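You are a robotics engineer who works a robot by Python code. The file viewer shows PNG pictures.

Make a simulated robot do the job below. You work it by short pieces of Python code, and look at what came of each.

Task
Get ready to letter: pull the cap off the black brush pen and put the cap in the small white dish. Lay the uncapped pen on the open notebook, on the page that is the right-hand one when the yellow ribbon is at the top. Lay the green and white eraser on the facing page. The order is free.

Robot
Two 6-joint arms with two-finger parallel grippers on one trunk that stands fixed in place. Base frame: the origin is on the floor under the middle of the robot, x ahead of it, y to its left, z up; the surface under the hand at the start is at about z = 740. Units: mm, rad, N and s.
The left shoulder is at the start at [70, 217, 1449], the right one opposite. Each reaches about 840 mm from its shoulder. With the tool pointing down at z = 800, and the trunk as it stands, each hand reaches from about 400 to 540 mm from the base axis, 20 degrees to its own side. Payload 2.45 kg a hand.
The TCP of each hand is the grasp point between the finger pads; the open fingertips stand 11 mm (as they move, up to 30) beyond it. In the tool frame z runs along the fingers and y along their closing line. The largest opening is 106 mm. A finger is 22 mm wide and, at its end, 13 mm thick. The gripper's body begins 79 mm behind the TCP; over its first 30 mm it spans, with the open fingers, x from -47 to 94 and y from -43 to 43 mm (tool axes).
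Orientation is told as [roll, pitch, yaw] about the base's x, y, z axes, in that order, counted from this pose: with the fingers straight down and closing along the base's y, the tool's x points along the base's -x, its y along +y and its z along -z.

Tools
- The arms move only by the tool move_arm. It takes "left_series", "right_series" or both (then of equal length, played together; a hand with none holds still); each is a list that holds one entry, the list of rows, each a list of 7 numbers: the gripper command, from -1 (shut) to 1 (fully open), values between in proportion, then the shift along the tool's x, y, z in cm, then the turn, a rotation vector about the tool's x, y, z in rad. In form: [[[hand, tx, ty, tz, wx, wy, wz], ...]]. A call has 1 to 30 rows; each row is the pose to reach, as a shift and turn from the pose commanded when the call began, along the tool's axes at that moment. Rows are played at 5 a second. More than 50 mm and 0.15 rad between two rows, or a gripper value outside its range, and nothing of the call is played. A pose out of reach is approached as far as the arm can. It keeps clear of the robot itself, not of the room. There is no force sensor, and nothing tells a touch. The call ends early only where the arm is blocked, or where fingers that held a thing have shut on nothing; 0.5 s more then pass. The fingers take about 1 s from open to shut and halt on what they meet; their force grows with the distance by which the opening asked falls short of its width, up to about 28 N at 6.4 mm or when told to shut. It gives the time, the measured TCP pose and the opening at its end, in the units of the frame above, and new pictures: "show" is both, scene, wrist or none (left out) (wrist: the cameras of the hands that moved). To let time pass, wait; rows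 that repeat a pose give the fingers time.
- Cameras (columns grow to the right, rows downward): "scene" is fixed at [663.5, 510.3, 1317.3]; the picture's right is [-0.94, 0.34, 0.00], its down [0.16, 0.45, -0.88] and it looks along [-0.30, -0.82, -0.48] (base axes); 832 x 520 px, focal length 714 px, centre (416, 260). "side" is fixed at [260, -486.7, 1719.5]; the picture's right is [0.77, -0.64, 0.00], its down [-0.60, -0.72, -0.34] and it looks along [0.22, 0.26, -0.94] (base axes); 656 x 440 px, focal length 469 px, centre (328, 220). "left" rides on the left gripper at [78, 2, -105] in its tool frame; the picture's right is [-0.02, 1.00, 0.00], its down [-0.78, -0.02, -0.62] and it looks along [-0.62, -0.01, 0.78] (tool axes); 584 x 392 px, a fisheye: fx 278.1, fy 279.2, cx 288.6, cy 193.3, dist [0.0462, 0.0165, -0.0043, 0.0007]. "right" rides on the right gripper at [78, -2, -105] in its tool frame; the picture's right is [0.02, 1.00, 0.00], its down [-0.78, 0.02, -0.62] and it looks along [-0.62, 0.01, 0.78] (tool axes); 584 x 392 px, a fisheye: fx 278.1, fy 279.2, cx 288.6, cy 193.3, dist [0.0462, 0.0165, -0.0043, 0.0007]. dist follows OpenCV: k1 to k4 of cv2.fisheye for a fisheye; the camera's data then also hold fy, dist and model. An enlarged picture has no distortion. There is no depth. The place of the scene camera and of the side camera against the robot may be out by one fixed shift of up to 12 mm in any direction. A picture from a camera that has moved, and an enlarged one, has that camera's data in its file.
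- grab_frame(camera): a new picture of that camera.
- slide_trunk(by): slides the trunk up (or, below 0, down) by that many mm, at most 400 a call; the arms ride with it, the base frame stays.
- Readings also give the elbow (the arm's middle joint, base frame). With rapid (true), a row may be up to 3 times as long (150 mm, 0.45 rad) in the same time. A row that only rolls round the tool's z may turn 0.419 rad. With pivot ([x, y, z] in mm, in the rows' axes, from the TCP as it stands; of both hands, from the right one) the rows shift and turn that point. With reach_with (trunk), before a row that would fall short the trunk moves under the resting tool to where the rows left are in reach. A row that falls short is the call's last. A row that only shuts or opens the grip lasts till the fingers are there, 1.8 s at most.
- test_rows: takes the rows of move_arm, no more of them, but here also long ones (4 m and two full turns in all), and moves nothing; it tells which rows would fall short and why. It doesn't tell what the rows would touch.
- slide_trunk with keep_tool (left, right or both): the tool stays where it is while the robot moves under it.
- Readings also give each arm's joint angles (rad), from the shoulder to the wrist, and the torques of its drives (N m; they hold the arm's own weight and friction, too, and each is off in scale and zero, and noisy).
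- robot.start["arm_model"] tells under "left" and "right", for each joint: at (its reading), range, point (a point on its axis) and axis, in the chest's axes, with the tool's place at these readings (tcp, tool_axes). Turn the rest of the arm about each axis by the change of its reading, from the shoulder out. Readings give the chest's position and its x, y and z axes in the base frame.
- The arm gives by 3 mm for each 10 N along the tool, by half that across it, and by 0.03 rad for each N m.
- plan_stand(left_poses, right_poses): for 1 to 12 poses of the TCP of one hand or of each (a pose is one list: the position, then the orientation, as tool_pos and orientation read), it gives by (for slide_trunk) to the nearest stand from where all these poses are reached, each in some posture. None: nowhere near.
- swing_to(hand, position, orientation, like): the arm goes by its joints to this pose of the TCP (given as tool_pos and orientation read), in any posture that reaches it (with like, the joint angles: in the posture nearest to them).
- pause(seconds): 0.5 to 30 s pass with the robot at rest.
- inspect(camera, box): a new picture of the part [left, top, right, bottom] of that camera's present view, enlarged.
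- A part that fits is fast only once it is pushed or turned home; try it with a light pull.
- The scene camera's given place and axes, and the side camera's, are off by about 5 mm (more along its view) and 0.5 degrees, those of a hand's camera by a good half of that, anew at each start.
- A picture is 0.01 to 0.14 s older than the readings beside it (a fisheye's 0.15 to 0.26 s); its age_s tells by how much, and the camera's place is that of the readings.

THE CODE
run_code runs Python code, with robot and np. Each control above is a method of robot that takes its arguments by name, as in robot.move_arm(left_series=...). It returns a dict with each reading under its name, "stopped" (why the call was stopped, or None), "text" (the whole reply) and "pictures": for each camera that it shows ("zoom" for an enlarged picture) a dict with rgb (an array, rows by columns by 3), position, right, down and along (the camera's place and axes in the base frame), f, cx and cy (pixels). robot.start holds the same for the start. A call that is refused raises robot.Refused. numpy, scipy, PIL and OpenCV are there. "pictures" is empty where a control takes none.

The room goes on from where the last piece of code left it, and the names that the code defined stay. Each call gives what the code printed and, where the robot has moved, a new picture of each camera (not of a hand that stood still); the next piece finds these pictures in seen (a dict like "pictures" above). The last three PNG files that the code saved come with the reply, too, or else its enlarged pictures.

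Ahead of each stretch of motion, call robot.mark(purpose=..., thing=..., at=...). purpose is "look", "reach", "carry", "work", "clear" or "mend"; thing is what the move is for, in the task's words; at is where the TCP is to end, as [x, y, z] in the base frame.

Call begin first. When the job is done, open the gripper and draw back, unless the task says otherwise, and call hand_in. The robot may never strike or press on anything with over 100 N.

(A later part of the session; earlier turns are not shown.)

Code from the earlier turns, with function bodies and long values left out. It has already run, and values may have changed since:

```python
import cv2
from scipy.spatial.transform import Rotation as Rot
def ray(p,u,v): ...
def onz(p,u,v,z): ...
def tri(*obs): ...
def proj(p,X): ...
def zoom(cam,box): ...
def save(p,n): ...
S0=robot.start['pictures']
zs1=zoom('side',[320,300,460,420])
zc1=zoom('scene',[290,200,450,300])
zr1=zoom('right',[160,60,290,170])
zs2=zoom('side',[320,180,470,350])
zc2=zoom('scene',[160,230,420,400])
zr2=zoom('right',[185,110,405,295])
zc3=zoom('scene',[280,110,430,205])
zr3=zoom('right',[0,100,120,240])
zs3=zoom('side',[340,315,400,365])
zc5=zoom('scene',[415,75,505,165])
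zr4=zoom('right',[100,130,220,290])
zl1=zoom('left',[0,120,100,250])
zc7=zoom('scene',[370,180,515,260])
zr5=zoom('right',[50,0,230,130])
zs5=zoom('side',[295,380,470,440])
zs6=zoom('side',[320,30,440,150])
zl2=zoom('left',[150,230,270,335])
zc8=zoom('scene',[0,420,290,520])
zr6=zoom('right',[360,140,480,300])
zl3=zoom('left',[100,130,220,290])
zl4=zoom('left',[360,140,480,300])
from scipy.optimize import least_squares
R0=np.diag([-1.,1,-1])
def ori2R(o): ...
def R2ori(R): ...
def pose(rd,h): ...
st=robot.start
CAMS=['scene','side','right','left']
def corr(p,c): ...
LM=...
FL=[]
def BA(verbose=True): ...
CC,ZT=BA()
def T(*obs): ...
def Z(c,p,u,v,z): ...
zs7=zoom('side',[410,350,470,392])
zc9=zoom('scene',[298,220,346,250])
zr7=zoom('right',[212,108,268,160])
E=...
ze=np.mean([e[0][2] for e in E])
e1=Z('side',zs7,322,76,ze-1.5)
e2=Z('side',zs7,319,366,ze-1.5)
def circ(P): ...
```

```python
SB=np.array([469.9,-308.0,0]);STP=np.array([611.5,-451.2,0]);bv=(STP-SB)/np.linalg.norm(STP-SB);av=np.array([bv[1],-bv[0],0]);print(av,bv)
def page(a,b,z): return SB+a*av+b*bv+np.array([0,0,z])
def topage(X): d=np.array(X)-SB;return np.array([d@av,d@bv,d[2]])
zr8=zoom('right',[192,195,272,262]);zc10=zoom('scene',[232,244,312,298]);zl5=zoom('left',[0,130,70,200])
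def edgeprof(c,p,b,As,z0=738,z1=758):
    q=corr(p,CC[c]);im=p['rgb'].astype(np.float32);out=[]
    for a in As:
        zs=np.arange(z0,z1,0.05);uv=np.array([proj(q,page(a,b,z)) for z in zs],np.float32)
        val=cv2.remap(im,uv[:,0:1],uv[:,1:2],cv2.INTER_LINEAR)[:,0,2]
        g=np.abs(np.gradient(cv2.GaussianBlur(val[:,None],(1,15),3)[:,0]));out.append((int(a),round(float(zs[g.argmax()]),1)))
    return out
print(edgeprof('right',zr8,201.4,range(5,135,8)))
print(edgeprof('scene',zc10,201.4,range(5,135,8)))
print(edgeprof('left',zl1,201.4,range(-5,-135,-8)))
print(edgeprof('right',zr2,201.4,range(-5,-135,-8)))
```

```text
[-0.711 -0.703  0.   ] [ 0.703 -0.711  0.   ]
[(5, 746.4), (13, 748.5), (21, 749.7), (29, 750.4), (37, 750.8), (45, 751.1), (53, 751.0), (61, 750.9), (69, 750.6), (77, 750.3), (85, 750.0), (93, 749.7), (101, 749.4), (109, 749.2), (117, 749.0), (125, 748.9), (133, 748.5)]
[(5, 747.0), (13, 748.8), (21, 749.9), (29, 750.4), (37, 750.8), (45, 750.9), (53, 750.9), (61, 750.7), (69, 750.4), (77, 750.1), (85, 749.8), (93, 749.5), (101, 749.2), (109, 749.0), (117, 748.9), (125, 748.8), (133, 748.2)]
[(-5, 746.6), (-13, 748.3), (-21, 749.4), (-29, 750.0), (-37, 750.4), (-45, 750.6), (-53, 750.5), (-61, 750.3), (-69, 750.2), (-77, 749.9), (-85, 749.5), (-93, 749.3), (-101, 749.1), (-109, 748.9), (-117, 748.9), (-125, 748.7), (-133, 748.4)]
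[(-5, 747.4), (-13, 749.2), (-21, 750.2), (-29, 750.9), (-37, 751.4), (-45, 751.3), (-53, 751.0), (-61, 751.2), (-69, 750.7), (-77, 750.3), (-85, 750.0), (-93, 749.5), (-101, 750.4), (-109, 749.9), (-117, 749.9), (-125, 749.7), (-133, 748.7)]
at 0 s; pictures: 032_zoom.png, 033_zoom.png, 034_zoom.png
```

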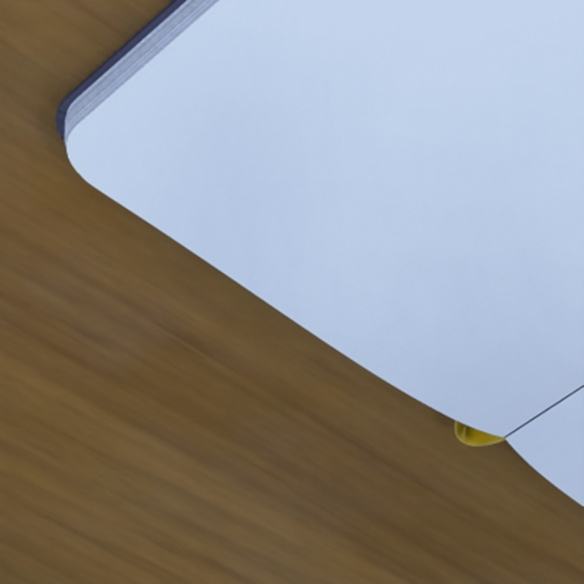

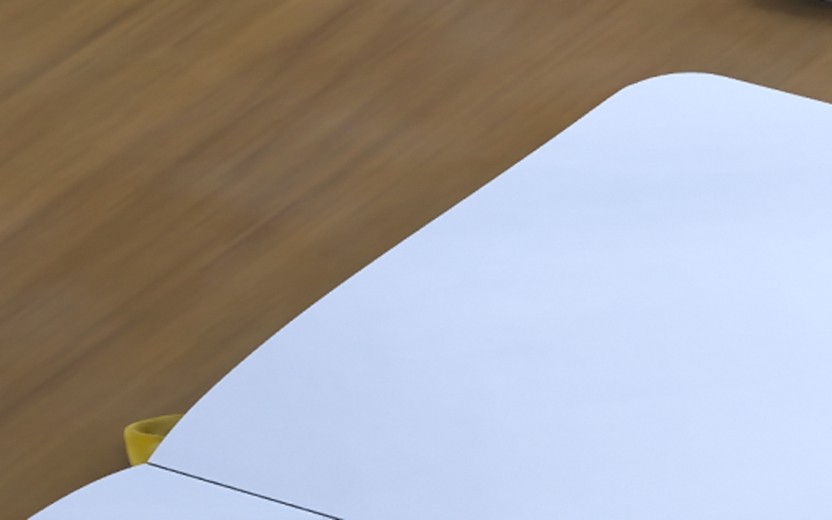

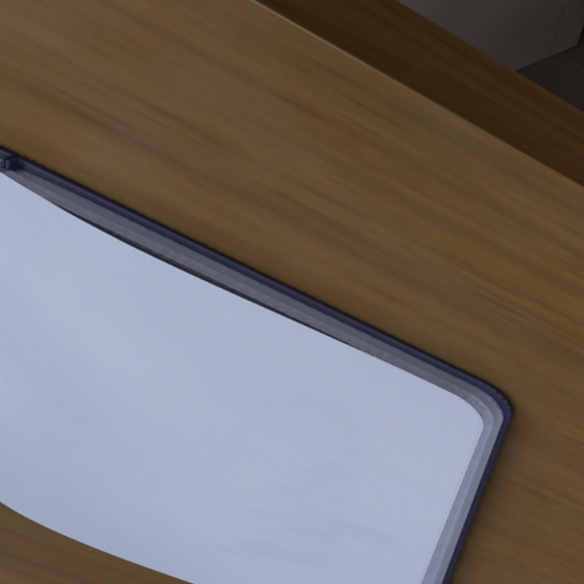

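```python
AM=robot.start['arm_model']
CH0=np.array(st['chest position']);CHA=np.array(st['chest axes']).T
def fk(h,q,dz=0,full=False):
    m=AM[h];R=np.eye(3);t=np.zeros(3);pts=[]
    for i in range(7):
        ax=np.array(m['axis'][i]);p=np.array(m['point'][i]);pts.append(R@p+t)
        if np.linalg.norm(ax)<.5: continue
        Ri=Rot.from_rotvec(ax/np.linalg.norm(ax)*(q[i]-m['at'][i])).as_matrix()
        t=t+R@(p-Ri@p);R=R@Ri
    W=lambda x:CHA@x+CH0+[0,0,dz]
    P=W(R@np.array(m['tcp'])+t);RR=CHA@R@np.array(m['tool_axes']).T
    return (P,RR,[W(p) for p in pts]) if full else (P,RR)
IDX=[0,1,3,4,5,6]
def ik(h,P,R,q0,dz=0):
    rg=np.array(AM[h]['range'])[IDX]
    def f(x):
        q=np.zeros(7);q[IDX]=x;p,r=fk(h,q,dz);return np.r_[p-P,200*Rot.from_matrix(r@R.T).as_rotvec()]
    s=least_squares(f,np.clip(np.array(q0)[IDX],rg[:,0]+1e-3,rg[:,1]-1e-3),bounds=(rg[:,0],rg[:,1]),max_nfev=60)
    q=np.zeros(7);q[IDX]=s.x;return q,np.linalg.norm(s.fun)
def Rz(d): return Rot.from_euler('z',d,degrees=True).as_matrix()
def hd(d): return np.array([np.cos(np.radians(d)),np.sin(np.radians(d)),0])
def TR(yaw,tilt=0,toward=None):
    # fingers lean toward heading 'toward' (default: yaw) by tilt degrees
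    if toward is None: toward=yaw
    ax=np.cross([0,0,-1.],hd(toward))
    return Rot.from_rotvec(ax*np.radians(tilt)).as_matrix()@Rz(yaw)@R0
def at(G,R,d=25): return np.array(G,float)-R[:,2]*d
qR=np.array(st['right_joint angles']);qL=np.array(st['left_joint angles'])
print(fk('right',qR)[0],fk('left',qL)[0])
for dz in (-130,-280,-330,-380):
    print('dz',dz)
    q=qR
    for n,G,R in [('start',(293,-409,943),TR(0)),('pick',(378,-468,745),TR(45)),('H',(420,-300,850),TR(-75)),('dish20',(406,-810,758),TR(-60,20)),('dish25',(406,-810,758),TR(-60,25)),('dish30',(406,-810,758),TR(-60,30)),
                  ('eraser',(459,-600,745),TR(-135)),('lpage',(595,-326,757),TR(-135)),('rpage',(488,-432,757),TR(-135))]:
        q,e=ik('right',at(G,R),R,q if e<1 else qR,dz) if n!='start' else ik('right',at(G,R),R,qR,dz)
        print(' ',n,q,round(e,1),fk('right',q,dz,True)[2][3].round())
    for n,G,R in [('Lstart',(422,216,943),TR(0)),('LH60',np.array((420,-300,850))-85*hd(-75),TR(-75,60)),('LH45',np.array((420,-300,850))-85*hd(-75),TR(-75,45)),('LH80',np.array((420,-300,850))-85*hd(-75),TR(-75,80))]:
        q,e=ik('left',at(G,R),R,qL,dz);print(' ',n,q,round(e,1),fk('left',q,dz,True)[2][3].round())
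```

```text
[ 293.691 -408.307  971.892] [422.508 217.371 970.734]
dz -130
  start [-0.494  1.571  0.     2.102  1.323 -1.33   0.583] 50.1 [  97. -514. 1305.]
  pick [-0.103  0.7    0.     1.369  0.724 -1.315 -0.919] 0.0 [  77. -408. 1090.]
  H [ 0.001  0.353  0.     1.832  0.364 -1.817  1.401] 0.0 [ 101. -319. 1040.]
  dish20 [ 0.533  0.848  0.     0.191  0.759 -0.611  0.106] 53.3 [ 197. -439. 1165.]
  dish25 [ 0.515  0.836  0.     0.19   0.756 -0.539  0.119] 44.0 [ 195. -437. 1161.]
  dish30 [ 0.496  0.822  0.     0.191  0.747 -0.46   0.139] 35.7 [ 193. -434. 1155.]
  eraser [ 0.73   0.645  0.     0.19   0.525 -1.054  1.631] 12.1 [ 252. -395. 1162.]
  lpage [ 0.921  0.178  0.     0.19   0.119 -1.119  2.162] 0.9 [ 322. -269. 1166.]
  rpage [ 0.921  0.396  0.     0.035  0.28  -1.146  1.884] 38.1 [ 308. -331. 1177.]
  Lstart [ 0.028 -0.026  0.     2.099 -0.037 -2.007 -0.019] 28.6 [ 109.  210. 1023.]
  LH60 [ 0.009 -0.401  0.     1.17   0.904 -1.207 -1.776] 66.8 [ 103.  101. 1046.]
  LH45 [ 0.1   -0.401  0.     1.161  0.704 -1.293 -1.587] 99.0 [ 128.  101. 1050.]
  LH80 [-0.031 -0.401  0.     1.058  1.222 -1.141 -2.063] 24.2 [  92.  101. 1045.]
dz -280
  start [ 0.031  1.571  0.     2.16   1.612 -1.853  0.594] 71.3 [ 101. -514. 1170.]
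  pick [-0.354  1.319  0.     1.778  1.252 -1.275 -0.575] 0.0 [  73. -504. 1090.]
  H [ 0.112  0.71   0.     2.119  0.861 -2.007  1.72 ] 17.5 [ 126. -410.  949.]
  dish20 [ 0.828  0.991  0.     0.19   0.601 -0.986  0.052] 3.0 [ 211. -465. 1081.]
  dish25 [ 0.41   1.051  0.     0.587  0.823 -0.988  0.269] 0.0 [ 157. -474. 1046.]
  dish30 [ 0.175  1.104  0.     0.779  0.893 -0.89   0.438] 0.0 [ 124. -482. 1043.]
  eraser [ 0.42   0.869  0.     0.975  0.771 -1.577  1.914] 0.0 [ 176. -443. 1006.]
  lpage [ 0.68   0.234  0.     1.082  0.185 -1.772  2.245] 0.0 [ 276. -285.  963.]
  rpage [ 0.302  0.645  0.     1.471  0.629 -1.793  2.295] 0.0 [ 170. -395.  951.]
  Lstart [ 0.13  -0.401  0.     2.355 -0.627 -2.007 -0.431] 91.4 [136. 101. 902.]
  LH60 [ 0.051 -0.401  0.     1.556  0.917 -1.582 -1.432] 118.5 [114. 101. 897.]
  LH45 [ 0.174 -0.401  0.     1.53   0.758 -1.704 -1.269] 144.9 [147. 101. 905.]
  LH80 [-0.038 -0.401  0.     1.467  1.175 -1.455 -1.688] 85.5 [ 90. 101. 895.]
dz -330
  start [ 0.219  1.571  0.     2.149  1.715 -1.99   0.596] 67.5 [ 100. -514. 1126.]
  pick [-0.398  1.571  0.     1.811  1.475 -1.224 -0.527] 11.0 [  98. -514. 1108.]
  H [ 0.185  0.868  0.     2.171  1.08  -2.007  1.844] 23.8 [ 135. -443.  936.]
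  dish20 [ 0.599  1.084  0.     0.529  0.754 -1.179  0.192] 0.0 [ 174. -479. 1021.]
  dish25 [ 0.281  1.168  0.     0.771  0.936 -1.083  0.368] 0.0 [ 132. -490. 1016.]
  dish30 [ 0.03   1.255  0.     0.927  1.036 -0.941  0.536] 0.0 [ 103. -499. 1028.]
  eraser [ 0.418  0.943  0.     1.084  0.839 -1.679  1.966] 0.0 [ 169. -457.  972.]
  lpage [ 0.717  0.248  0.     1.176  0.197 -1.902  2.256] 0.0 [ 283. -289.  922.]
  rpage [ 0.347  0.703  0.     1.549  0.698 -1.901  2.341] 0.0 [ 176. -408.  916.]
  Lstart [ 0.202 -0.401  0.     2.395 -0.66  -2.007 -0.477] 116.7 [155. 101. 857.]
  LH60 [ 0.108 -0.401  0.     1.658  0.931 -1.687 -1.29 ] 131.9 [130. 101. 850.]
  LH45 [ 0.246 -0.401  0.     1.616  0.787 -1.819 -1.134] 155.9 [166. 101. 861.]
  LH80 [-0.005 -0.401  0.     1.588  1.169 -1.54  -1.541] 102.6 [ 99. 101. 845.]
dz -380
  start [ 0.352  1.674  0.     2.122  1.859 -2.007  0.572] 58.2 [  88. -512. 1108.]
  pick [-0.251  1.571  0.     1.82   1.515 -1.407 -0.53 ] 21.9 [ 100. -514. 1062.]
  H [-0.327  2.566  0.     2.107  2.364 -0.815  1.696] 1.9 [ 179. -378. 1296.]
  dish20 [ 0.548  1.164  0.     0.671  0.818 -1.292  0.252] 0.0 [ 158. -489.  985.]
  dish25 [ 0.213  1.282  0.     0.874  1.039 -1.152  0.423] 0.0 [ 118. -501.  993.]
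  dish30 [-0.194  1.474  0.     1.02   1.29  -0.906  0.618] 0.0 [  95. -512. 1036.]
  eraser [ 0.454  1.004  0.     1.154  0.886 -1.778  2.   ] 0.0 [ 168. -467.  939.]
  lpage [ 0.775  0.259  0.     1.231  0.206 -2.007  2.263] 3.1 [ 293. -292.  885.]
  rpage [ 0.416  0.748  0.     1.6    0.757 -2.007  2.378] 0.2 [ 186. -418.  882.]
  Lstart [ 0.305 -0.401  0.     2.4   -0.723 -2.007 -0.535] 141.6 [181. 101. 817.]
  LH60 [ 0.192 -0.401  0.     1.743  0.949 -1.782 -1.134] 142.6 [152. 101. 806.]
  LH45 [ 0.346 -0.401  0.     1.681  0.822 -1.921 -0.985] 164.2 [192. 101. 822.]
  LH80 [ 0.05  -0.401  0.     1.698  1.166 -1.617 -1.38 ] 117.2 [114. 101. 797.]
at 0 s; pictures: none, as the robot has not moved
```

```python
from scipy.interpolate import BSpline
RD=dict(st)
CMD={h:[*pose(st,h),106.] for h in('left','right')}
def spline(pts):
    pts=np.array(pts,float);k=min(2,len(pts)-1);n=len(pts)
    t=np.r_[np.zeros(k),np.linspace(0,1,n-k+1),np.ones(k)];b=BSpline(t,pts,k)
    s=np.linspace(0,1,600);X=b(s);L=np.r_[0,np.cumsum(np.linalg.norm(np.diff(X,axis=0),axis=1))]
    if L[-1]<1e-6: return lambda a:pts[0]
    return lambda a:b(np.interp(a*L[-1],L,s))
def ramp(s,a,b):
    x=np.clip((s-a)/(b-a),0,1);return x
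def ease(t,r=0.25):
    v=1/(1-r)
    return v*t*t/(2*r) if t<r else (1-v*(1-t)**2/(2*r) if t>1-r else v*(t-r/2))
def path(h,P,R=None,w=None,via=(),rs=(0,1),ws=(0,1),frm=None):
    p0,r0,w0=frm or CMD[h];R=r0 if R is None else R;w=w0 if w is None else w
    sp=spline([p0,*via,P]);rv=Rot.from_matrix(R@r0.T).as_rotvec()
    return lambda s:(sp(s),Rot.from_rotvec(rv*(ramp(s,*rs) if rs==(0,1) else ease(ramp(s,*rs),.15))).as_matrix()@r0,w0+(w-w0)*ramp(s,*ws))
def sample(paths,v=40,om=0.135,nmin=2):
    for n in range(nmin,31):
        S={h:[f(ease(i/n)) for i in range(n+1)] for h,f in paths.items()}
        if all(np.linalg.norm(a[0]-b[0])<=v and Rot.from_matrix(a[1].T@b[1]).magnitude()<=om for L in S.values() for a,b in zip(L,L[1:])): break
    return {h:L[1:] for h,L in S.items()}
def torows(S):
    out={}
    for h,L in S.items():
        p0,r0,_=CMD[h]
        out[h+'_series']=[[[float(np.clip(2*w/106-1,-1,1)),*map(float,r0.T@(p-p0)/10),*map(float,Rot.from_matrix(r0.T@r).as_rotvec())] for p,r,w in L]]
    return out
def report(r):
    RD.update({k:v for k,v in r.items() if k!='pictures'})
    print('t',r.get('t'),'stopped',r['stopped'],'chest',RD['chest position'])
    for h in('left','right'):
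        p,R=pose(RD,h);print(h,p,RD[h+'_orientation'],'w',RD[h+'_gripper_width'],'err',p-CMD[h][0],Rot.from_matrix(R@CMD[h][1].T).as_rotvec(),'\n   q',RD[h+'_joint angles'],'tau',RD[h+'_joint torques'])
def play(S):
    r=robot.move_arm(**torows(S))
    for h,L in S.items(): CMD[h]=list(L[-1])
    if r['stopped']: print(r['text'])
    report(r);return r
def test(S): print(robot.test_rows(**torows(S))['text'])
def grip(h,w): return play({h:[(CMD[h][0],CMD[h][1],w)]})
def check(h,L,q,dz,every=3):
    for i,(p,R,w) in enumerate(L):
        q,e=ik(h,p,R,q,dz)
        if i%every==0 or i==len(L)-1 or e>0.5: print(' ',h,i,p.round(),q.round(2),round(e,1),'elbow',fk(h,q,dz,True)[2][3].round())
    return q
tail=np.array([303.4,-543.6,744.0]);cend=np.array([400.5,-445.2,747.4]);uh=hd(45.4)
G=tail+108*uh+2.5*hd(-44.6);G[2]=746.3
Rp=TR(45.4,10)
Ph=at(G,Rp,25+35)
S1=sample({'right':path('right',Ph,Rp,42,via=[at(G,Rp,25+120)],rs=(0,.9),ws=(0,.7))})
q=check('right',S1['right'],qR,0);test(S1)
Pp=at(G,Rp,25.5);q=check('right',[(Pp,Rp,0)],q,0)
test({'right':[(Pp,Rp,42)]})
H=np.array([500,-200,850.])
Ry=lambda d:Rot.from_euler('y',d,degrees=True).as_matrix()
RH=Ry(-15)@TR(-90,10)
RL=Ry(-15)@TR(0,90,-90)
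print(RH,RL)
DZ=-300
PL=H+np.array([0,108+30+25,0])
S2=sample({'right':path('right',at(H,RH),RH,0,via=[Pp+[0,0,110]],rs=(.08,1),frm=(Pp,Rp,0)),'left':path('left',PL+[0,0,-DZ],RL,40)})
q=check('right',S2['right'],q,0);ql=check('left',S2['left'],qL,0)
for dz in(-100,-200,-300): q=check('right',S2['right'][-1:],q,dz)
check('left',[(H+[0,105,0],RL,0)],ql,DZ)
```

```text
right 0 [ 296. -412.  966.] [-0.66  1.21  0.    1.94  1.   -1.08  0.39] 0.0 elbow [  31. -495. 1349.]
  right 3 [ 326. -444.  926.] [-0.45  0.94  0.    1.69  0.93 -1.14 -0.17] 0.0 elbow [  22. -457. 1279.]
  right 6 [ 358. -472.  867.] [-0.2   0.73  0.    1.3   0.92 -1.09 -0.89] 0.0 elbow [  56. -415. 1226.]
  right 9 [ 373. -476.  810.] [ 0.02  0.59  0.    0.91  0.88 -1.   -1.29] 0.0 elbow [ 106. -381. 1202.]
  right 10 [ 374. -476.  805.] [ 0.04  0.58  0.    0.88  0.88 -0.99 -1.31] 0.0 elbow [ 110. -378. 1201.]
every row is in reach
  right 0 [ 378. -472.  771.] [ 0.21  0.5   0.    0.57  0.86 -0.88 -1.47] 0.0 elbow [ 153. -360. 1201.]
every row is in reach
[[ 0.045  0.966  0.255]
 [ 0.985  0.    -0.174]
 [-0.168  0.259 -0.951]] [[-0.966  0.259  0.   ]
 [-0.     0.    -1.   ]
 [-0.259 -0.966 -0.   ]]
  right 0 [ 378. -472.  772.] [ 0.2   0.51  0.    0.58  0.86 -0.89 -1.46] 0.0 elbow [ 152. -360. 1200.]
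  right 3 [ 379. -470.  788.] [ 0.12  0.53  0.    0.75  0.85 -0.94 -1.37] 0.0 elbow [ 130. -367. 1198.]
  right 6 [ 385. -456.  817.] [ 0.    0.57  0.    1.    0.84 -1.02 -1.17] 0.0 elbow [ 101. -376. 1198.]
  right 9 [ 399. -422.  844.] [-0.1   0.56  0.    1.24  0.78 -1.03 -0.67] 0.0 elbow [  75. -375. 1196.]
  right 12 [ 416. -382.  859.] [-0.14  0.5   0.    1.4   0.63 -1.03 -0.13] 0.0 elbow [  63. -358. 1186.]
  right 15 [ 433. -340.  867.] [-0.14  0.37  0.    1.49  0.41 -1.06  0.37] 0.0 elbow [  62. -324. 1171.]
  right 18 [ 451. -298.  872.] [-0.1   0.21  0.    1.52  0.16 -1.11  0.82] 0.0 elbow [  71. -277. 1157.]
  right 21 [ 468. -256.  874.] [-0.04  0.04  0.    1.48 -0.09 -1.15  1.26] 0.0 elbow [  90. -227. 1151.]
  right 24 [ 484. -219.  874.] [ 0.04 -0.09  0.    1.39 -0.27 -1.17  1.6 ] 0.0 elbow [ 112. -191. 1154.]
  right 27 [ 492. -199.  874.] [ 0.08 -0.14  0.    1.34 -0.34 -1.17  1.68] 0.0 elbow [ 123. -176. 1158.]
  right 29 [ 494. -196.  874.] [ 0.08 -0.14  0.    1.33 -0.35 -1.17  1.68] 0.0 elbow [ 125. -173. 1158.]
  left 0 [423. 215. 969.] [ 0.   -0.    0.    1.77 -0.   -1.77 -0.  ] 0.0 elbow [ 101.  216. 1152.]
  left 3 [426. 204. 977.] [ 0.01  0.01  0.    1.78  0.09 -1.78  0.01] 0.0 elbow [ 103.  220. 1152.]
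  left 6 [434. 179. 995.] [ 0.03  0.04  0.    1.8   0.28 -1.79  0.03] 0.0 elbow [ 109.  230. 1153.]
  left 9 [ 444.  146. 1019.] [ 0.06  0.08  0.    1.79  0.52 -1.77  0.07] 0.0 elbow [ 117.  240. 1155.]
  left 12 [ 454.  112. 1043.] [ 0.08  0.09  0.    1.76  0.75 -1.73  0.08] 0.0 elbow [ 125.  245. 1157.]
  left 15 [ 465.   78. 1067.] [ 0.11  0.09  0.    1.71  0.95 -1.67  0.05] 0.0 elbow [ 133.  243. 1158.]
  left 18 [ 475.   45. 1091.] [ 0.15  0.05  0.    1.63  1.12 -1.62 -0.  ] 0.0 elbow [ 143.  234. 1160.]
  left 21 [ 485.   11. 1116.] [ 0.19  0.    0.    1.53  1.28 -1.58 -0.08] 0.0 elbow [ 155.  218. 1162.]
  left 24 [ 494.  -18. 1137.] [ 0.23 -0.05  0.    1.42  1.4  -1.56 -0.17] 0.0 elbow [ 167.  201. 1167.]
  left 27 [ 499.  -34. 1148.] [ 0.26 -0.09  0.    1.34  1.47 -1.55 -0.23] 0.0 elbow [ 175.  192. 1170.]
  left 29 [ 500.  -37. 1150.] [ 0.26 -0.09  0.    1.33  1.48 -1.55 -0.24] 0.0 elbow [ 177.  190. 1171.]
  right 0 [ 494. -196.  874.] [ 0.05 -0.2   0.    1.68 -0.37 -1.46  1.57] 0.0 elbow [ 115. -157. 1060.]
  right 0 [ 494. -196.  874.] [ 0.12 -0.27  0.    1.9  -0.44 -1.73  1.45] 0.0 elbow [ 135. -138.  968.]
  right 0 [ 494. -196.  874.] [ 0.29 -0.33  0.    2.03 -0.55 -2.    1.33] 0.0 elbow [ 180. -121.  888.]
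  left 0 [500. -95. 850.] [ 0.28 -0.23  0.    1.29  1.35 -1.51 -0.26] 0.0 elbow [179. 149. 879.]
at 0 s; pictures: scene, side
```

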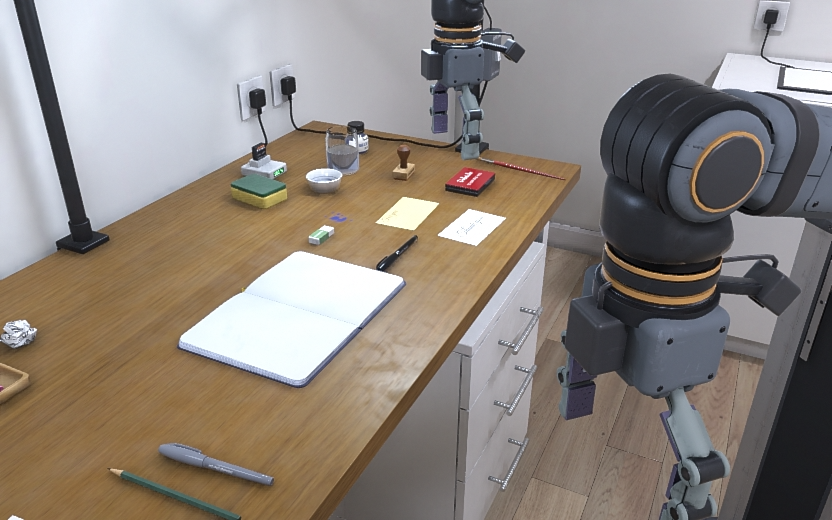

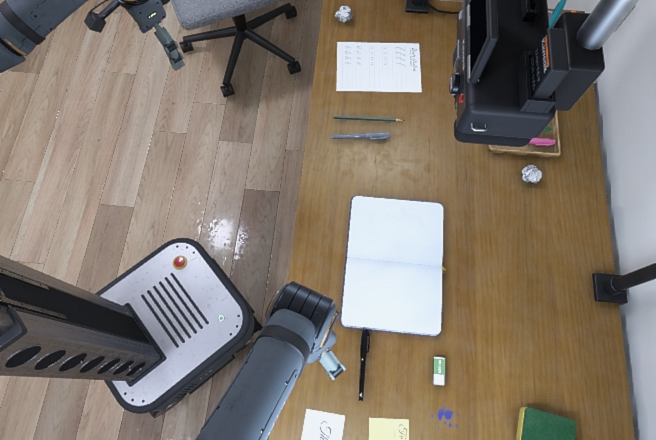

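```python
robot.mark(purpose='reach',thing='cap of the black brush pen',at=[float(x) for x in Pp])
r=play(S1)
rd1=dict(RD)
def zoomat(cam,X,hw,hh=None):
    p=robot.grab_frame(camera=cam)['pictures'][cam];u,v=proj(corr(p,CC[cam]),X);hh=hh or hw*(1 if cam in('left','right') else .65)
    Hh,W=p['rgb'].shape[:2]
    return zoom(cam,[max(0,u-hw),max(0,v-hh),min(W,u+hw),min(Hh,v+hh)])
a1=zoomat('scene',G+[0,0,30],70);a2=zoomat('right',G+[0,0,20],75)
```

```text
t 3.6 stopped None chest [3.8, -0.9, 1449.1]
left [423.  216.  968.1] [0.001, 0.002, 0.0] w 105.6 err [ 0.5 -0.2 -0.2] [0. 0. 0.] 
   q [0.0, -0.002, 0.0, 1.772, -0.002, -1.773, 0.0] tau [9.19, -0.04, -1.58, 7.04, 0.03, 0.08, 0.06]
right [ 376.  -476.1  805.4] [0.001, -0.176, 0.795] w 42.3 err [ 2.303 -0.225  0.012] [ 0.002 -0.     0.003] 
   q [0.024, 0.581, 0.0, 0.908, 0.88, -0.995, -1.297] tau [6.59, 11.15, 0.75, 4.86, 0.24, 0.13, 0.02]
at 4 s; pictures: scene, right, side, 040_zoom.png, 042_zoom.png
```

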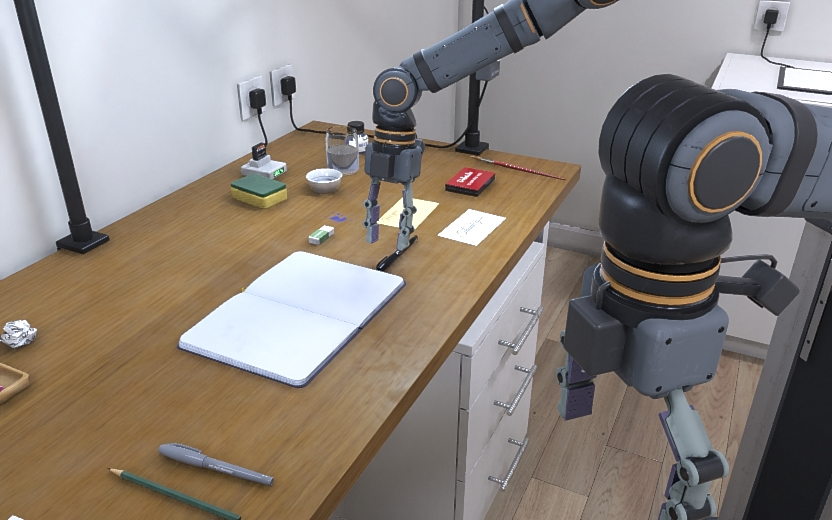

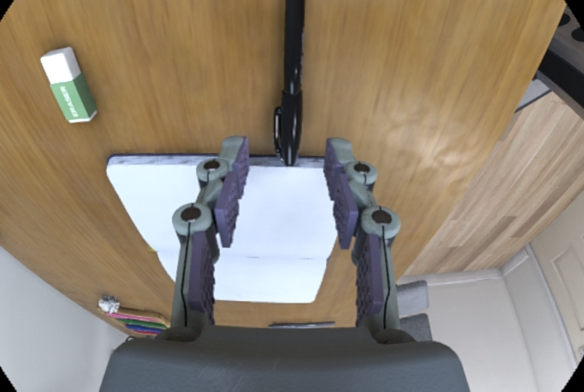

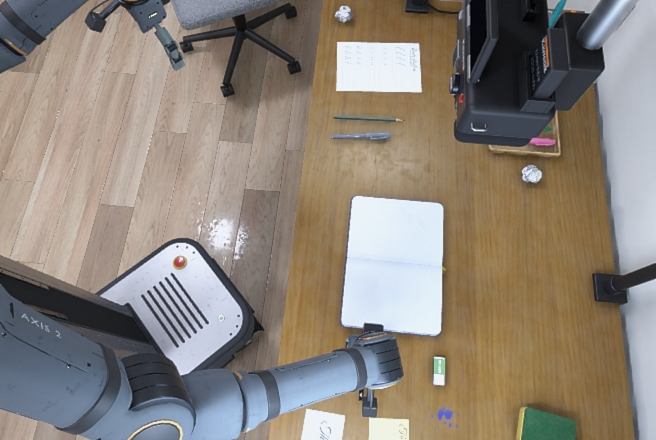

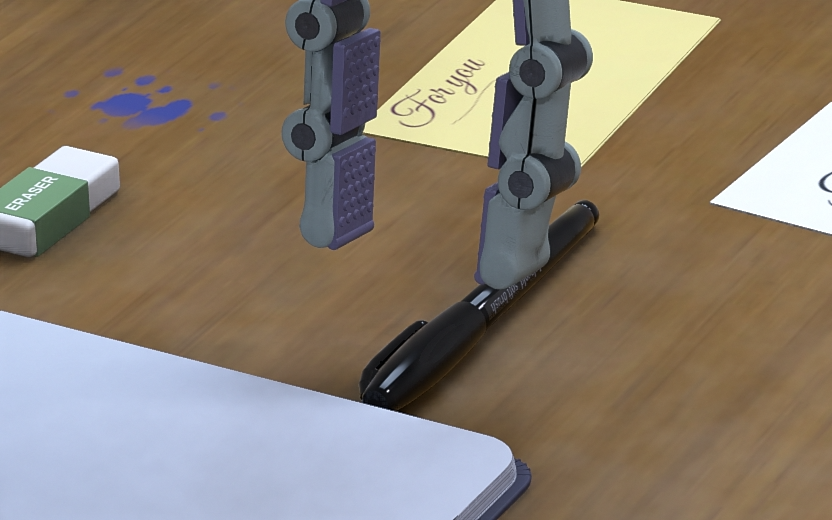

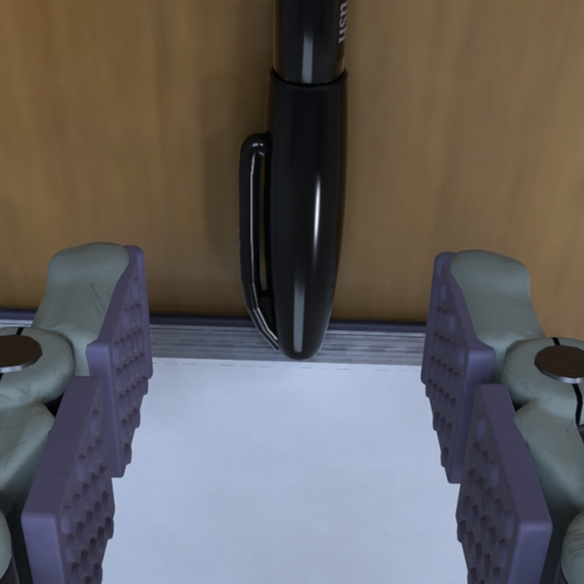

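```python
def intool(h,X,rd=None):
    p,R=pose(rd or RD,h);return R.T@(np.array(X)-p)
for n,a,b in [('tip -x,-y',(337,249),(153,372)),('tip +x,-y',(373,227),(143,247))]:
    X,e=T(('scene',a1,*a),('right',a2,*b));print(n,X,e,intool('right',X))
def onplane(c,p,u,v,h,k,val):
    o,d=ray(corr(p,CC[c]),u,v);P,R=pose(RD,h);o=R.T@(o-P);d=R.T@d;return o+d*(val-o[k])/d[k]
for uv in [(303,137),(520,184),(307,26),(532,73)]: print(onplane('scene',a1,*uv,'right',0,-12.1))
print(onplane('right',a2,143,247,'right',0,11.1),onplane('right',a2,436,253,'right',0,11.1))
for uv in [(309,85),(298,352),(239,200),(347,150),(259,140)]:
    X=Z('right',a2,*uv,746.5);print(X,intool('right',X))
print('clip end',T(('right',a2,258,143),('side',zs3,311,325),('scene',zc1,502,298)))
print(intool('right',G))
```

```text
tip -x,-y [ 400.334 -480.726  777.665] [0.128 0.128] [ -8.67  -20.64   29.692]
tip +x,-y [ 385.077 -496.356  774.39 ] [0.24 0.24] [ 13.408 -20.694  29.092]
[-12.1   -31.809  -2.044]
[-12.1    35.733  -2.159]
[-12.1   -32.566 -34.104]
[-12.1    36.752 -33.979]
[ 11.1   -21.192  33.84 ] [11.1   22.839 33.802]
[ 360.422 -487.031  746.5  ] [28.737  3.411 54.717]
[ 400.088 -446.991  746.5  ] [-26.753   3.124  64.585]
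[ 383.395 -479.72   746.5  ] [ 7.759 -7.873 58.437]
[ 363.565 -474.379  746.5  ] [17.677 10.025 56.691]
[ 372.823 -485.546  746.5  ] [19.143 -4.403 56.415]
clip end (array([ 374.766, -484.469,  745.468]), array([0.914, 0.647, 0.94 ]))
[ 1.52   1.715 59.759]
at 4 s; pictures: none, as the robot has not moved
```

```python
Pp=at(G,Rp,26)-0.5*Rp[:,0]
S=sample({'right':path('right',Pp,Rp,34)},v=12)
r=play(S)
a3=zoomat('scene',G+[0,0,12],50);a4=zoomat('right',G,60)
```

```text
t 5.0 stopped None chest [3.8, -0.8, 1449.1]
left [422.8 216.  968.1] [0.001, 0.002, 0.0] w 105.6 err [ 0.3 -0.2 -0.2] [0. 0. 0.] 
   q [0.0, -0.002, 0.0, 1.773, -0.002, -1.773, 0.0] tau [9.28, 0.14, -1.56, 6.92, 0.03, 0.08, 0.08]
right [ 378.5 -470.8  773.2] [0.002, -0.178, 0.795] w 34.9 err [0.312 0.521 1.208] [ 0.004 -0.001  0.003] 
   q [0.169, 0.511, 0.0, 0.641, 0.859, -0.904, -1.435] tau [8.31, 9.46, 0.83, 4.21, 0.08, 0.2, 0.02]
at 5 s; pictures: scene, right, side, 046_zoom.png, 048_zoom.png
```

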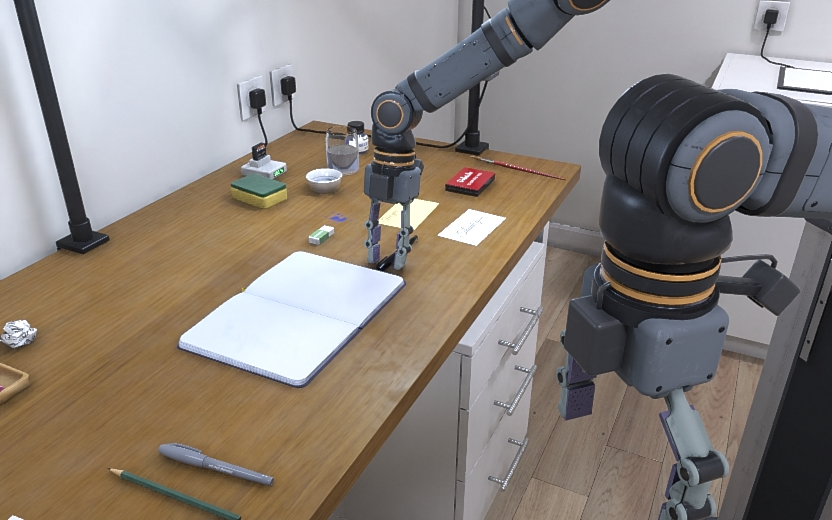

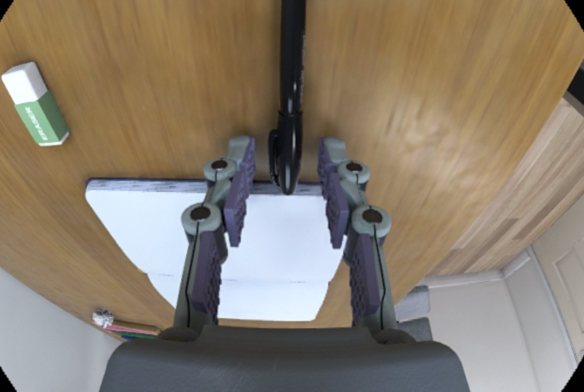

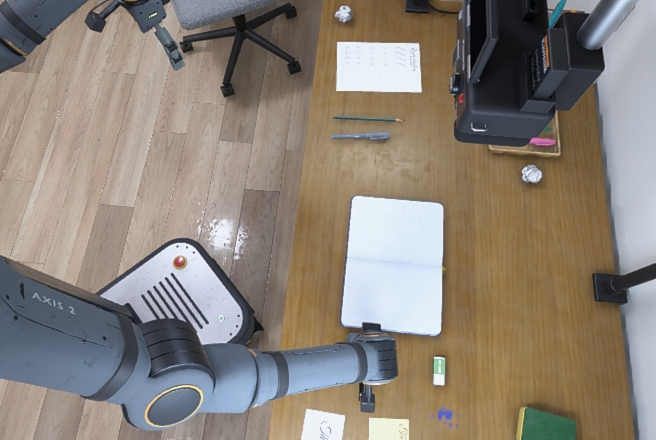

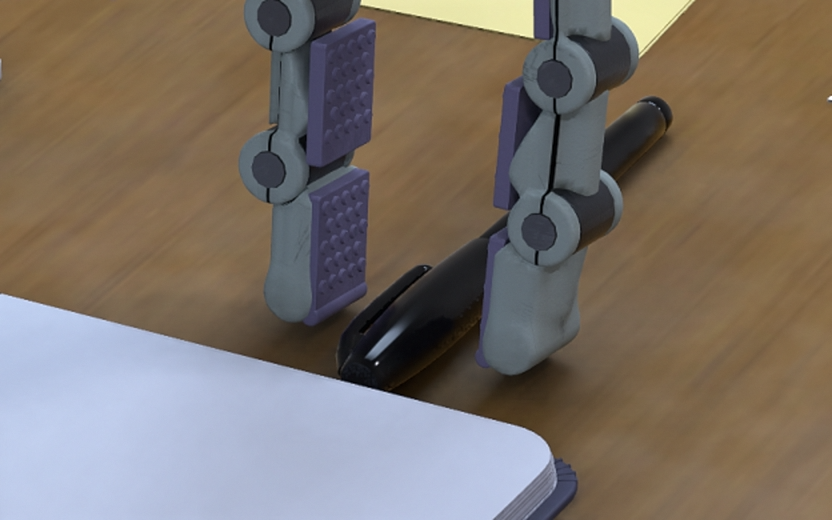

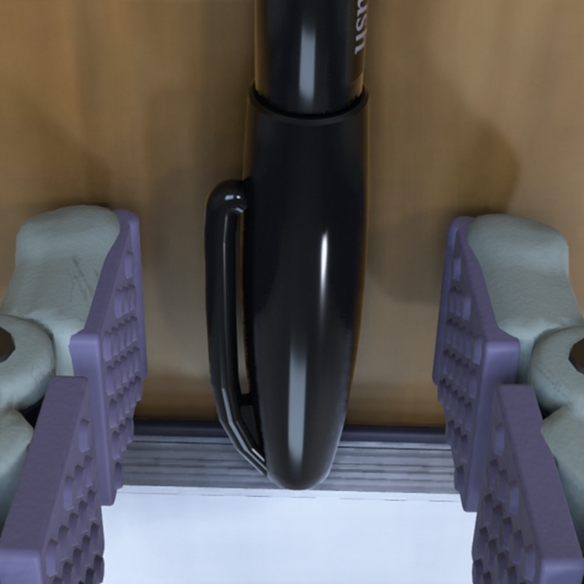

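```python
for n,a,b in [('tip -x,-y',(313,326),(147,373)),('tip +x,-y',(366,291),(136,213))]:
    X,e=T(('scene',a3,*a),('right',a4,*b));print(n,X,e,intool('right',X))
print('clip',T(('scene',a3,420,273),('right',a4,231,196)))
print('cap end',T(('scene',a3,358,372),('right',a4,298,474)))
print('cap mouth',T(('scene',a3,495,246),('right',a4,309,118)))
```

```text
tip -x,-y [ 402.321 -471.995  745.488] [0.122 0.122] [-10.672 -17.902  30.041]
tip +x,-y [ 386.548 -487.833  742.519] [0.221 0.221] [ 11.852 -17.731  29.006]
clip (array([ 375.414, -484.179,  746.492]), array([0.346, 0.346]))
cap end (array([ 400.037, -447.109,  747.777]), array([0.01, 0.01]))
cap mouth (array([ 359.936, -486.426,  749.363]), array([1.094, 1.094]))
at 5 s; pictures: none, as the robot has not moved
```

```python
Pp=Pp+[0,0,-2.3]
r=play({'right':[(Pp,Rp,28),(Pp,Rp,0)]})
a3=zoomat('scene',G+[0,0,12],50);a4=zoomat('right',G,60)
```

```text
t 5.9 stopped None chest [3.9, -0.8, 1449.1]
left [423.  216.1 968.1] [0.001, 0.002, 0.0] w 105.6 err [ 0.5 -0.1 -0.2] [0. 0. 0.] 
   q [0.0, -0.002, 0.0, 1.773, -0.002, -1.773, 0.0] tau [8.96, 0.0, -1.58, 7.21, 0.04, 0.08, 0.08]
right [ 378.7 -471.2  772. ] [-0.003, -0.169, 0.793] w 18.4 err [0.512 0.121 2.308] [-0.006  0.002  0.   ] 
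   q [0.183, 0.506, 0.0, 0.62, 0.845, -0.895, -1.436] tau [8.23, 9.44, 0.87, 4.13, 0.11, 0.14, -0.03]
at 6 s; pictures: scene, right, side, 052_zoom.png, 054_zoom.png
```

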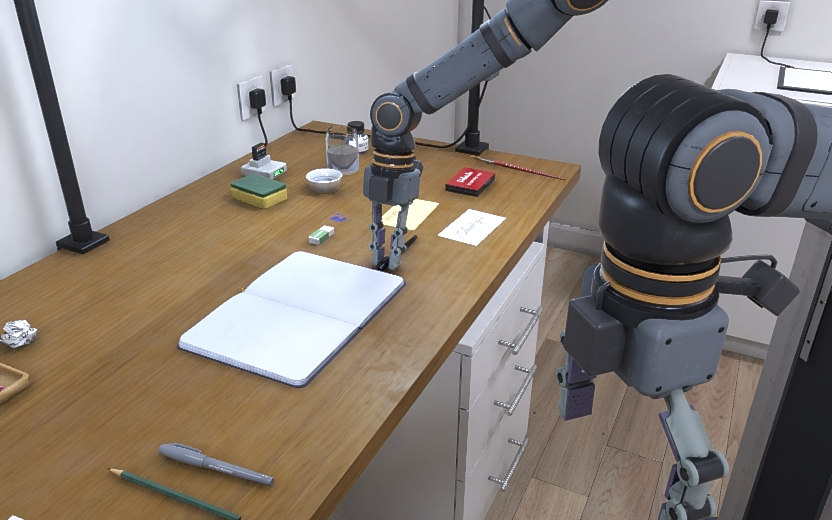

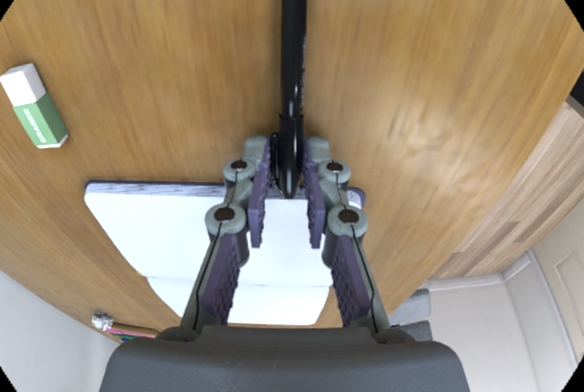

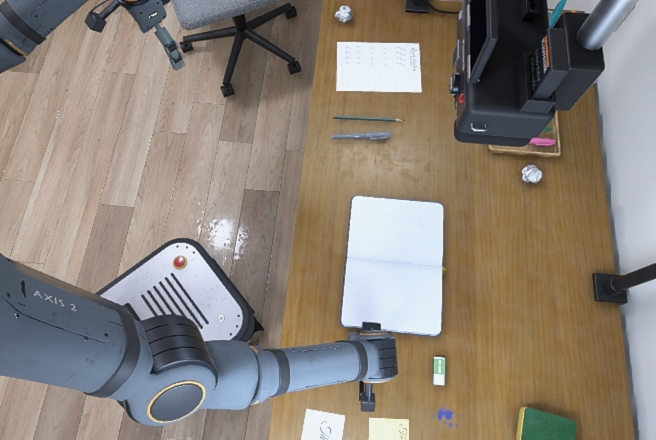

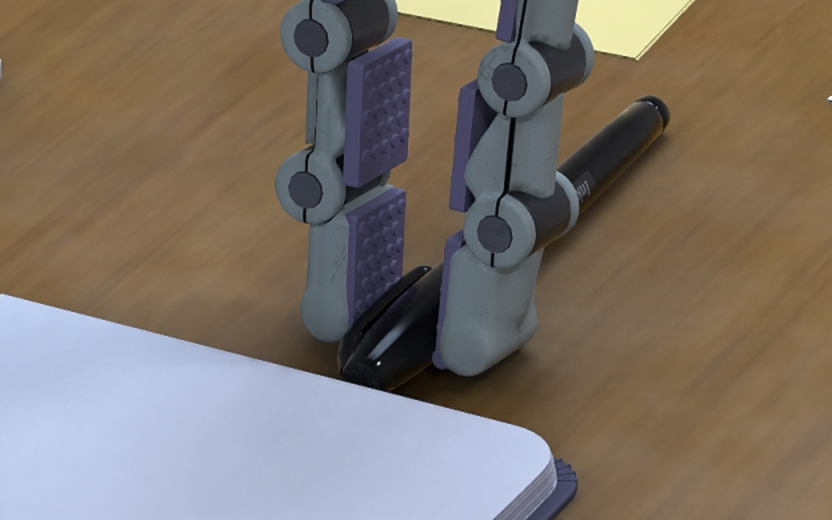

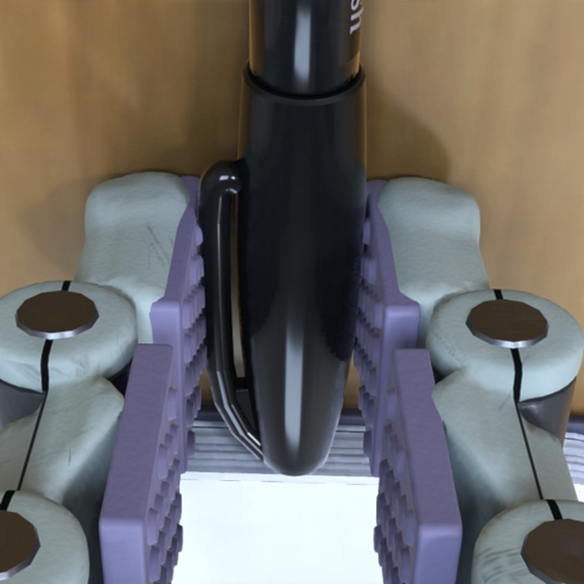

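```python
penT={n:intool('right',X) for n,X in dict(tail=tail+[0,-1,0],mouth=[359.8,-486.5,746.2],end=[400.3,-446.5,747.6]).items()};print(penT)
H=np.array([535,-220,840.]);DZ=-300
RH=Ry(-15)@TR(-90,8.5);RL=Ry(-15)@TR(0,90,-90)
PH=at(H,RH,26)
print({n:PH+RH@v for n,v in penT.items()})
PL=H+np.array([2,208,0])
S2=sample({'right':path('right',PH,RH,0,via=[Pp+[0,0,110]-12*uh],rs=(.08,1)),'left':path('left',PL+[0,0,-DZ],RL,36)},om=0.145)
print(len(S2['right']))
q=check('right',S2['right'],RD['right_joint angles'],0,6);ql=check('left',S2['left'],qL,0,6)
for dz in(-100,-200,-300): q=check('right',S2['right'][-1:],q,dz)
check('left',[(H+[0,105,0],RL,0)],ql,DZ)
Rd=TR(-85,23,-60);Pd=at([406,-810,760],Rd,26)
S3=sample({'right':path('right',Pd,Rd,0,via=[Pd+[0,0,110]],frm=(PH+[0,-65,0],RH,0))})
check('right',S3['right'],q,DZ)
test(S2)
```

```text
{'tail': array([108.345,   2.173,   9.912]), 'mouth': array([28.158,  2.793, 21.36 ]), 'end': array([-28.184,   2.032,  29.556])}
{'tail': array([ 537.125, -110.467,  840.463]), 'mouth': array([ 537.588, -191.465,  841.135]), 'end': array([ 536.794, -248.4  ,  841.153])}
28
  right 0 [ 378. -471.  771.] [ 0.21  0.5   0.    0.56  0.86 -0.88 -1.47] 0.0 elbow [ 155. -359. 1201.]
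  right 6 [ 387. -455.  822.] [-0.01  0.57  0.    1.02  0.84 -1.03 -1.12] 0.0 elbow [  98. -377. 1199.]
  right 12 [ 432. -377.  858.] [-0.09  0.46  0.    1.36  0.59 -1.04 -0.02] 0.0 elbow [  77. -349. 1182.]
  right 18 [ 482. -293.  866.] [ 0.02  0.17  0.    1.38  0.11 -1.1   0.99] 0.0 elbow [ 105. -265. 1157.]
  right 24 [ 523. -225.  865.] [ 0.19 -0.05  0.    1.19 -0.22 -1.12  1.65] 0.0 elbow [ 156. -201. 1163.]
  right 27 [ 528. -216.  865.] [ 0.21 -0.07  0.    1.15 -0.24 -1.12  1.68] 0.0 elbow [ 163. -195. 1166.]
  left 0 [423. 215. 969.] [ 0.   -0.    0.    1.76  0.   -1.77 -0.  ] 0.0 elbow [ 101.  216. 1152.]
  left 6 [442. 178. 997.] [ 0.05  0.06  0.    1.77  0.33 -1.78  0.04] 0.0 elbow [ 116.  236. 1154.]
  left 12 [ 474.  113. 1046.] [ 0.14  0.12  0.    1.67  0.84 -1.69  0.05] 0.0 elbow [ 143.  254. 1162.]
  left 18 [ 507.   48. 1095.] [ 0.26  0.08  0.    1.44  1.24 -1.59 -0.09] 0.0 elbow [ 175.  241. 1170.]
  left 24 [ 533.   -5. 1135.] [ 0.39 -0.01  0.    1.15  1.51 -1.56 -0.29] 0.0 elbow [ 211.  214. 1185.]
  left 27 [ 537.  -12. 1140.] [ 0.41 -0.03  0.    1.1   1.55 -1.56 -0.32] 0.0 elbow [ 217.  209. 1189.]
  right 0 [ 528. -216.  865.] [ 0.17 -0.09  0.    1.53 -0.24 -1.43  1.6 ] 0.0 elbow [ 149. -188. 1062.]
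  right 0 [ 528. -216.  865.] [ 0.23 -0.12  0.    1.76 -0.27 -1.72  1.52] 0.0 elbow [ 166. -180.  968.]
  right 0 [ 528. -216.  865.] [ 0.38 -0.14  0.    1.89 -0.32 -2.    1.45] 0.0 elbow [ 207. -173.  887.]
  left 0 [ 535. -115.  840.] [ 0.44 -0.24  0.    1.02  1.37 -1.45 -0.36] 0.0 elbow [220. 147. 900.]
  right 0 [ 527. -285.  865.] [ 0.37  0.17  0.    1.9   0.02 -2.01  1.56] 0.7 elbow [ 206. -266.  887.]
  right 1 [ 524. -297.  866.] [ 0.37  0.22  0.    1.9   0.07 -2.01  1.57] 0.5 elbow [ 203. -281.  889.]
  right 3 [ 512. -346.  868.] [ 0.33  0.45  0.    1.92  0.3  -1.97  1.64] 0.0 elbow [ 185. -344.  905.]
  right 6 [ 485. -460.  871.] [ 0.15  1.    0.    1.85  0.79 -1.68  1.75] 0.0 elbow [ 125. -467.  995.]
  right 9 [ 456. -576.  868.] [-0.22  1.57  0.    1.64  1.26 -1.18  1.69] 5.4 elbow [ 100. -514. 1143.]
  right 10 [ 447. -614.  866.] [-0.23  1.57  0.    1.52  1.3  -1.15  1.57] 8.8 elbow [ 100. -514. 1143.]
  right 11 [ 437. -653.  862.] [-0.25  1.57  0.    1.41  1.34 -1.1   1.45] 8.9 elbow [ 100. -514. 1142.]
  right 12 [ 428. -691.  856.] [-0.28  1.57  0.    1.29  1.39 -1.04  1.33] 5.4 elbow [  99. -514. 1141.]
  right 15 [ 405. -786.  817.] [ 0.27  1.18  0.    0.82  0.96 -1.15  0.84] 0.0 elbow [ 130. -491. 1049.]
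  right 18 [ 401. -801.  784.] [ 0.45  1.08  0.    0.6   0.82 -1.07  0.69] 0.0 elbow [ 159. -478. 1036.]
every row is in reach
at 6 s; pictures: scene, side
```

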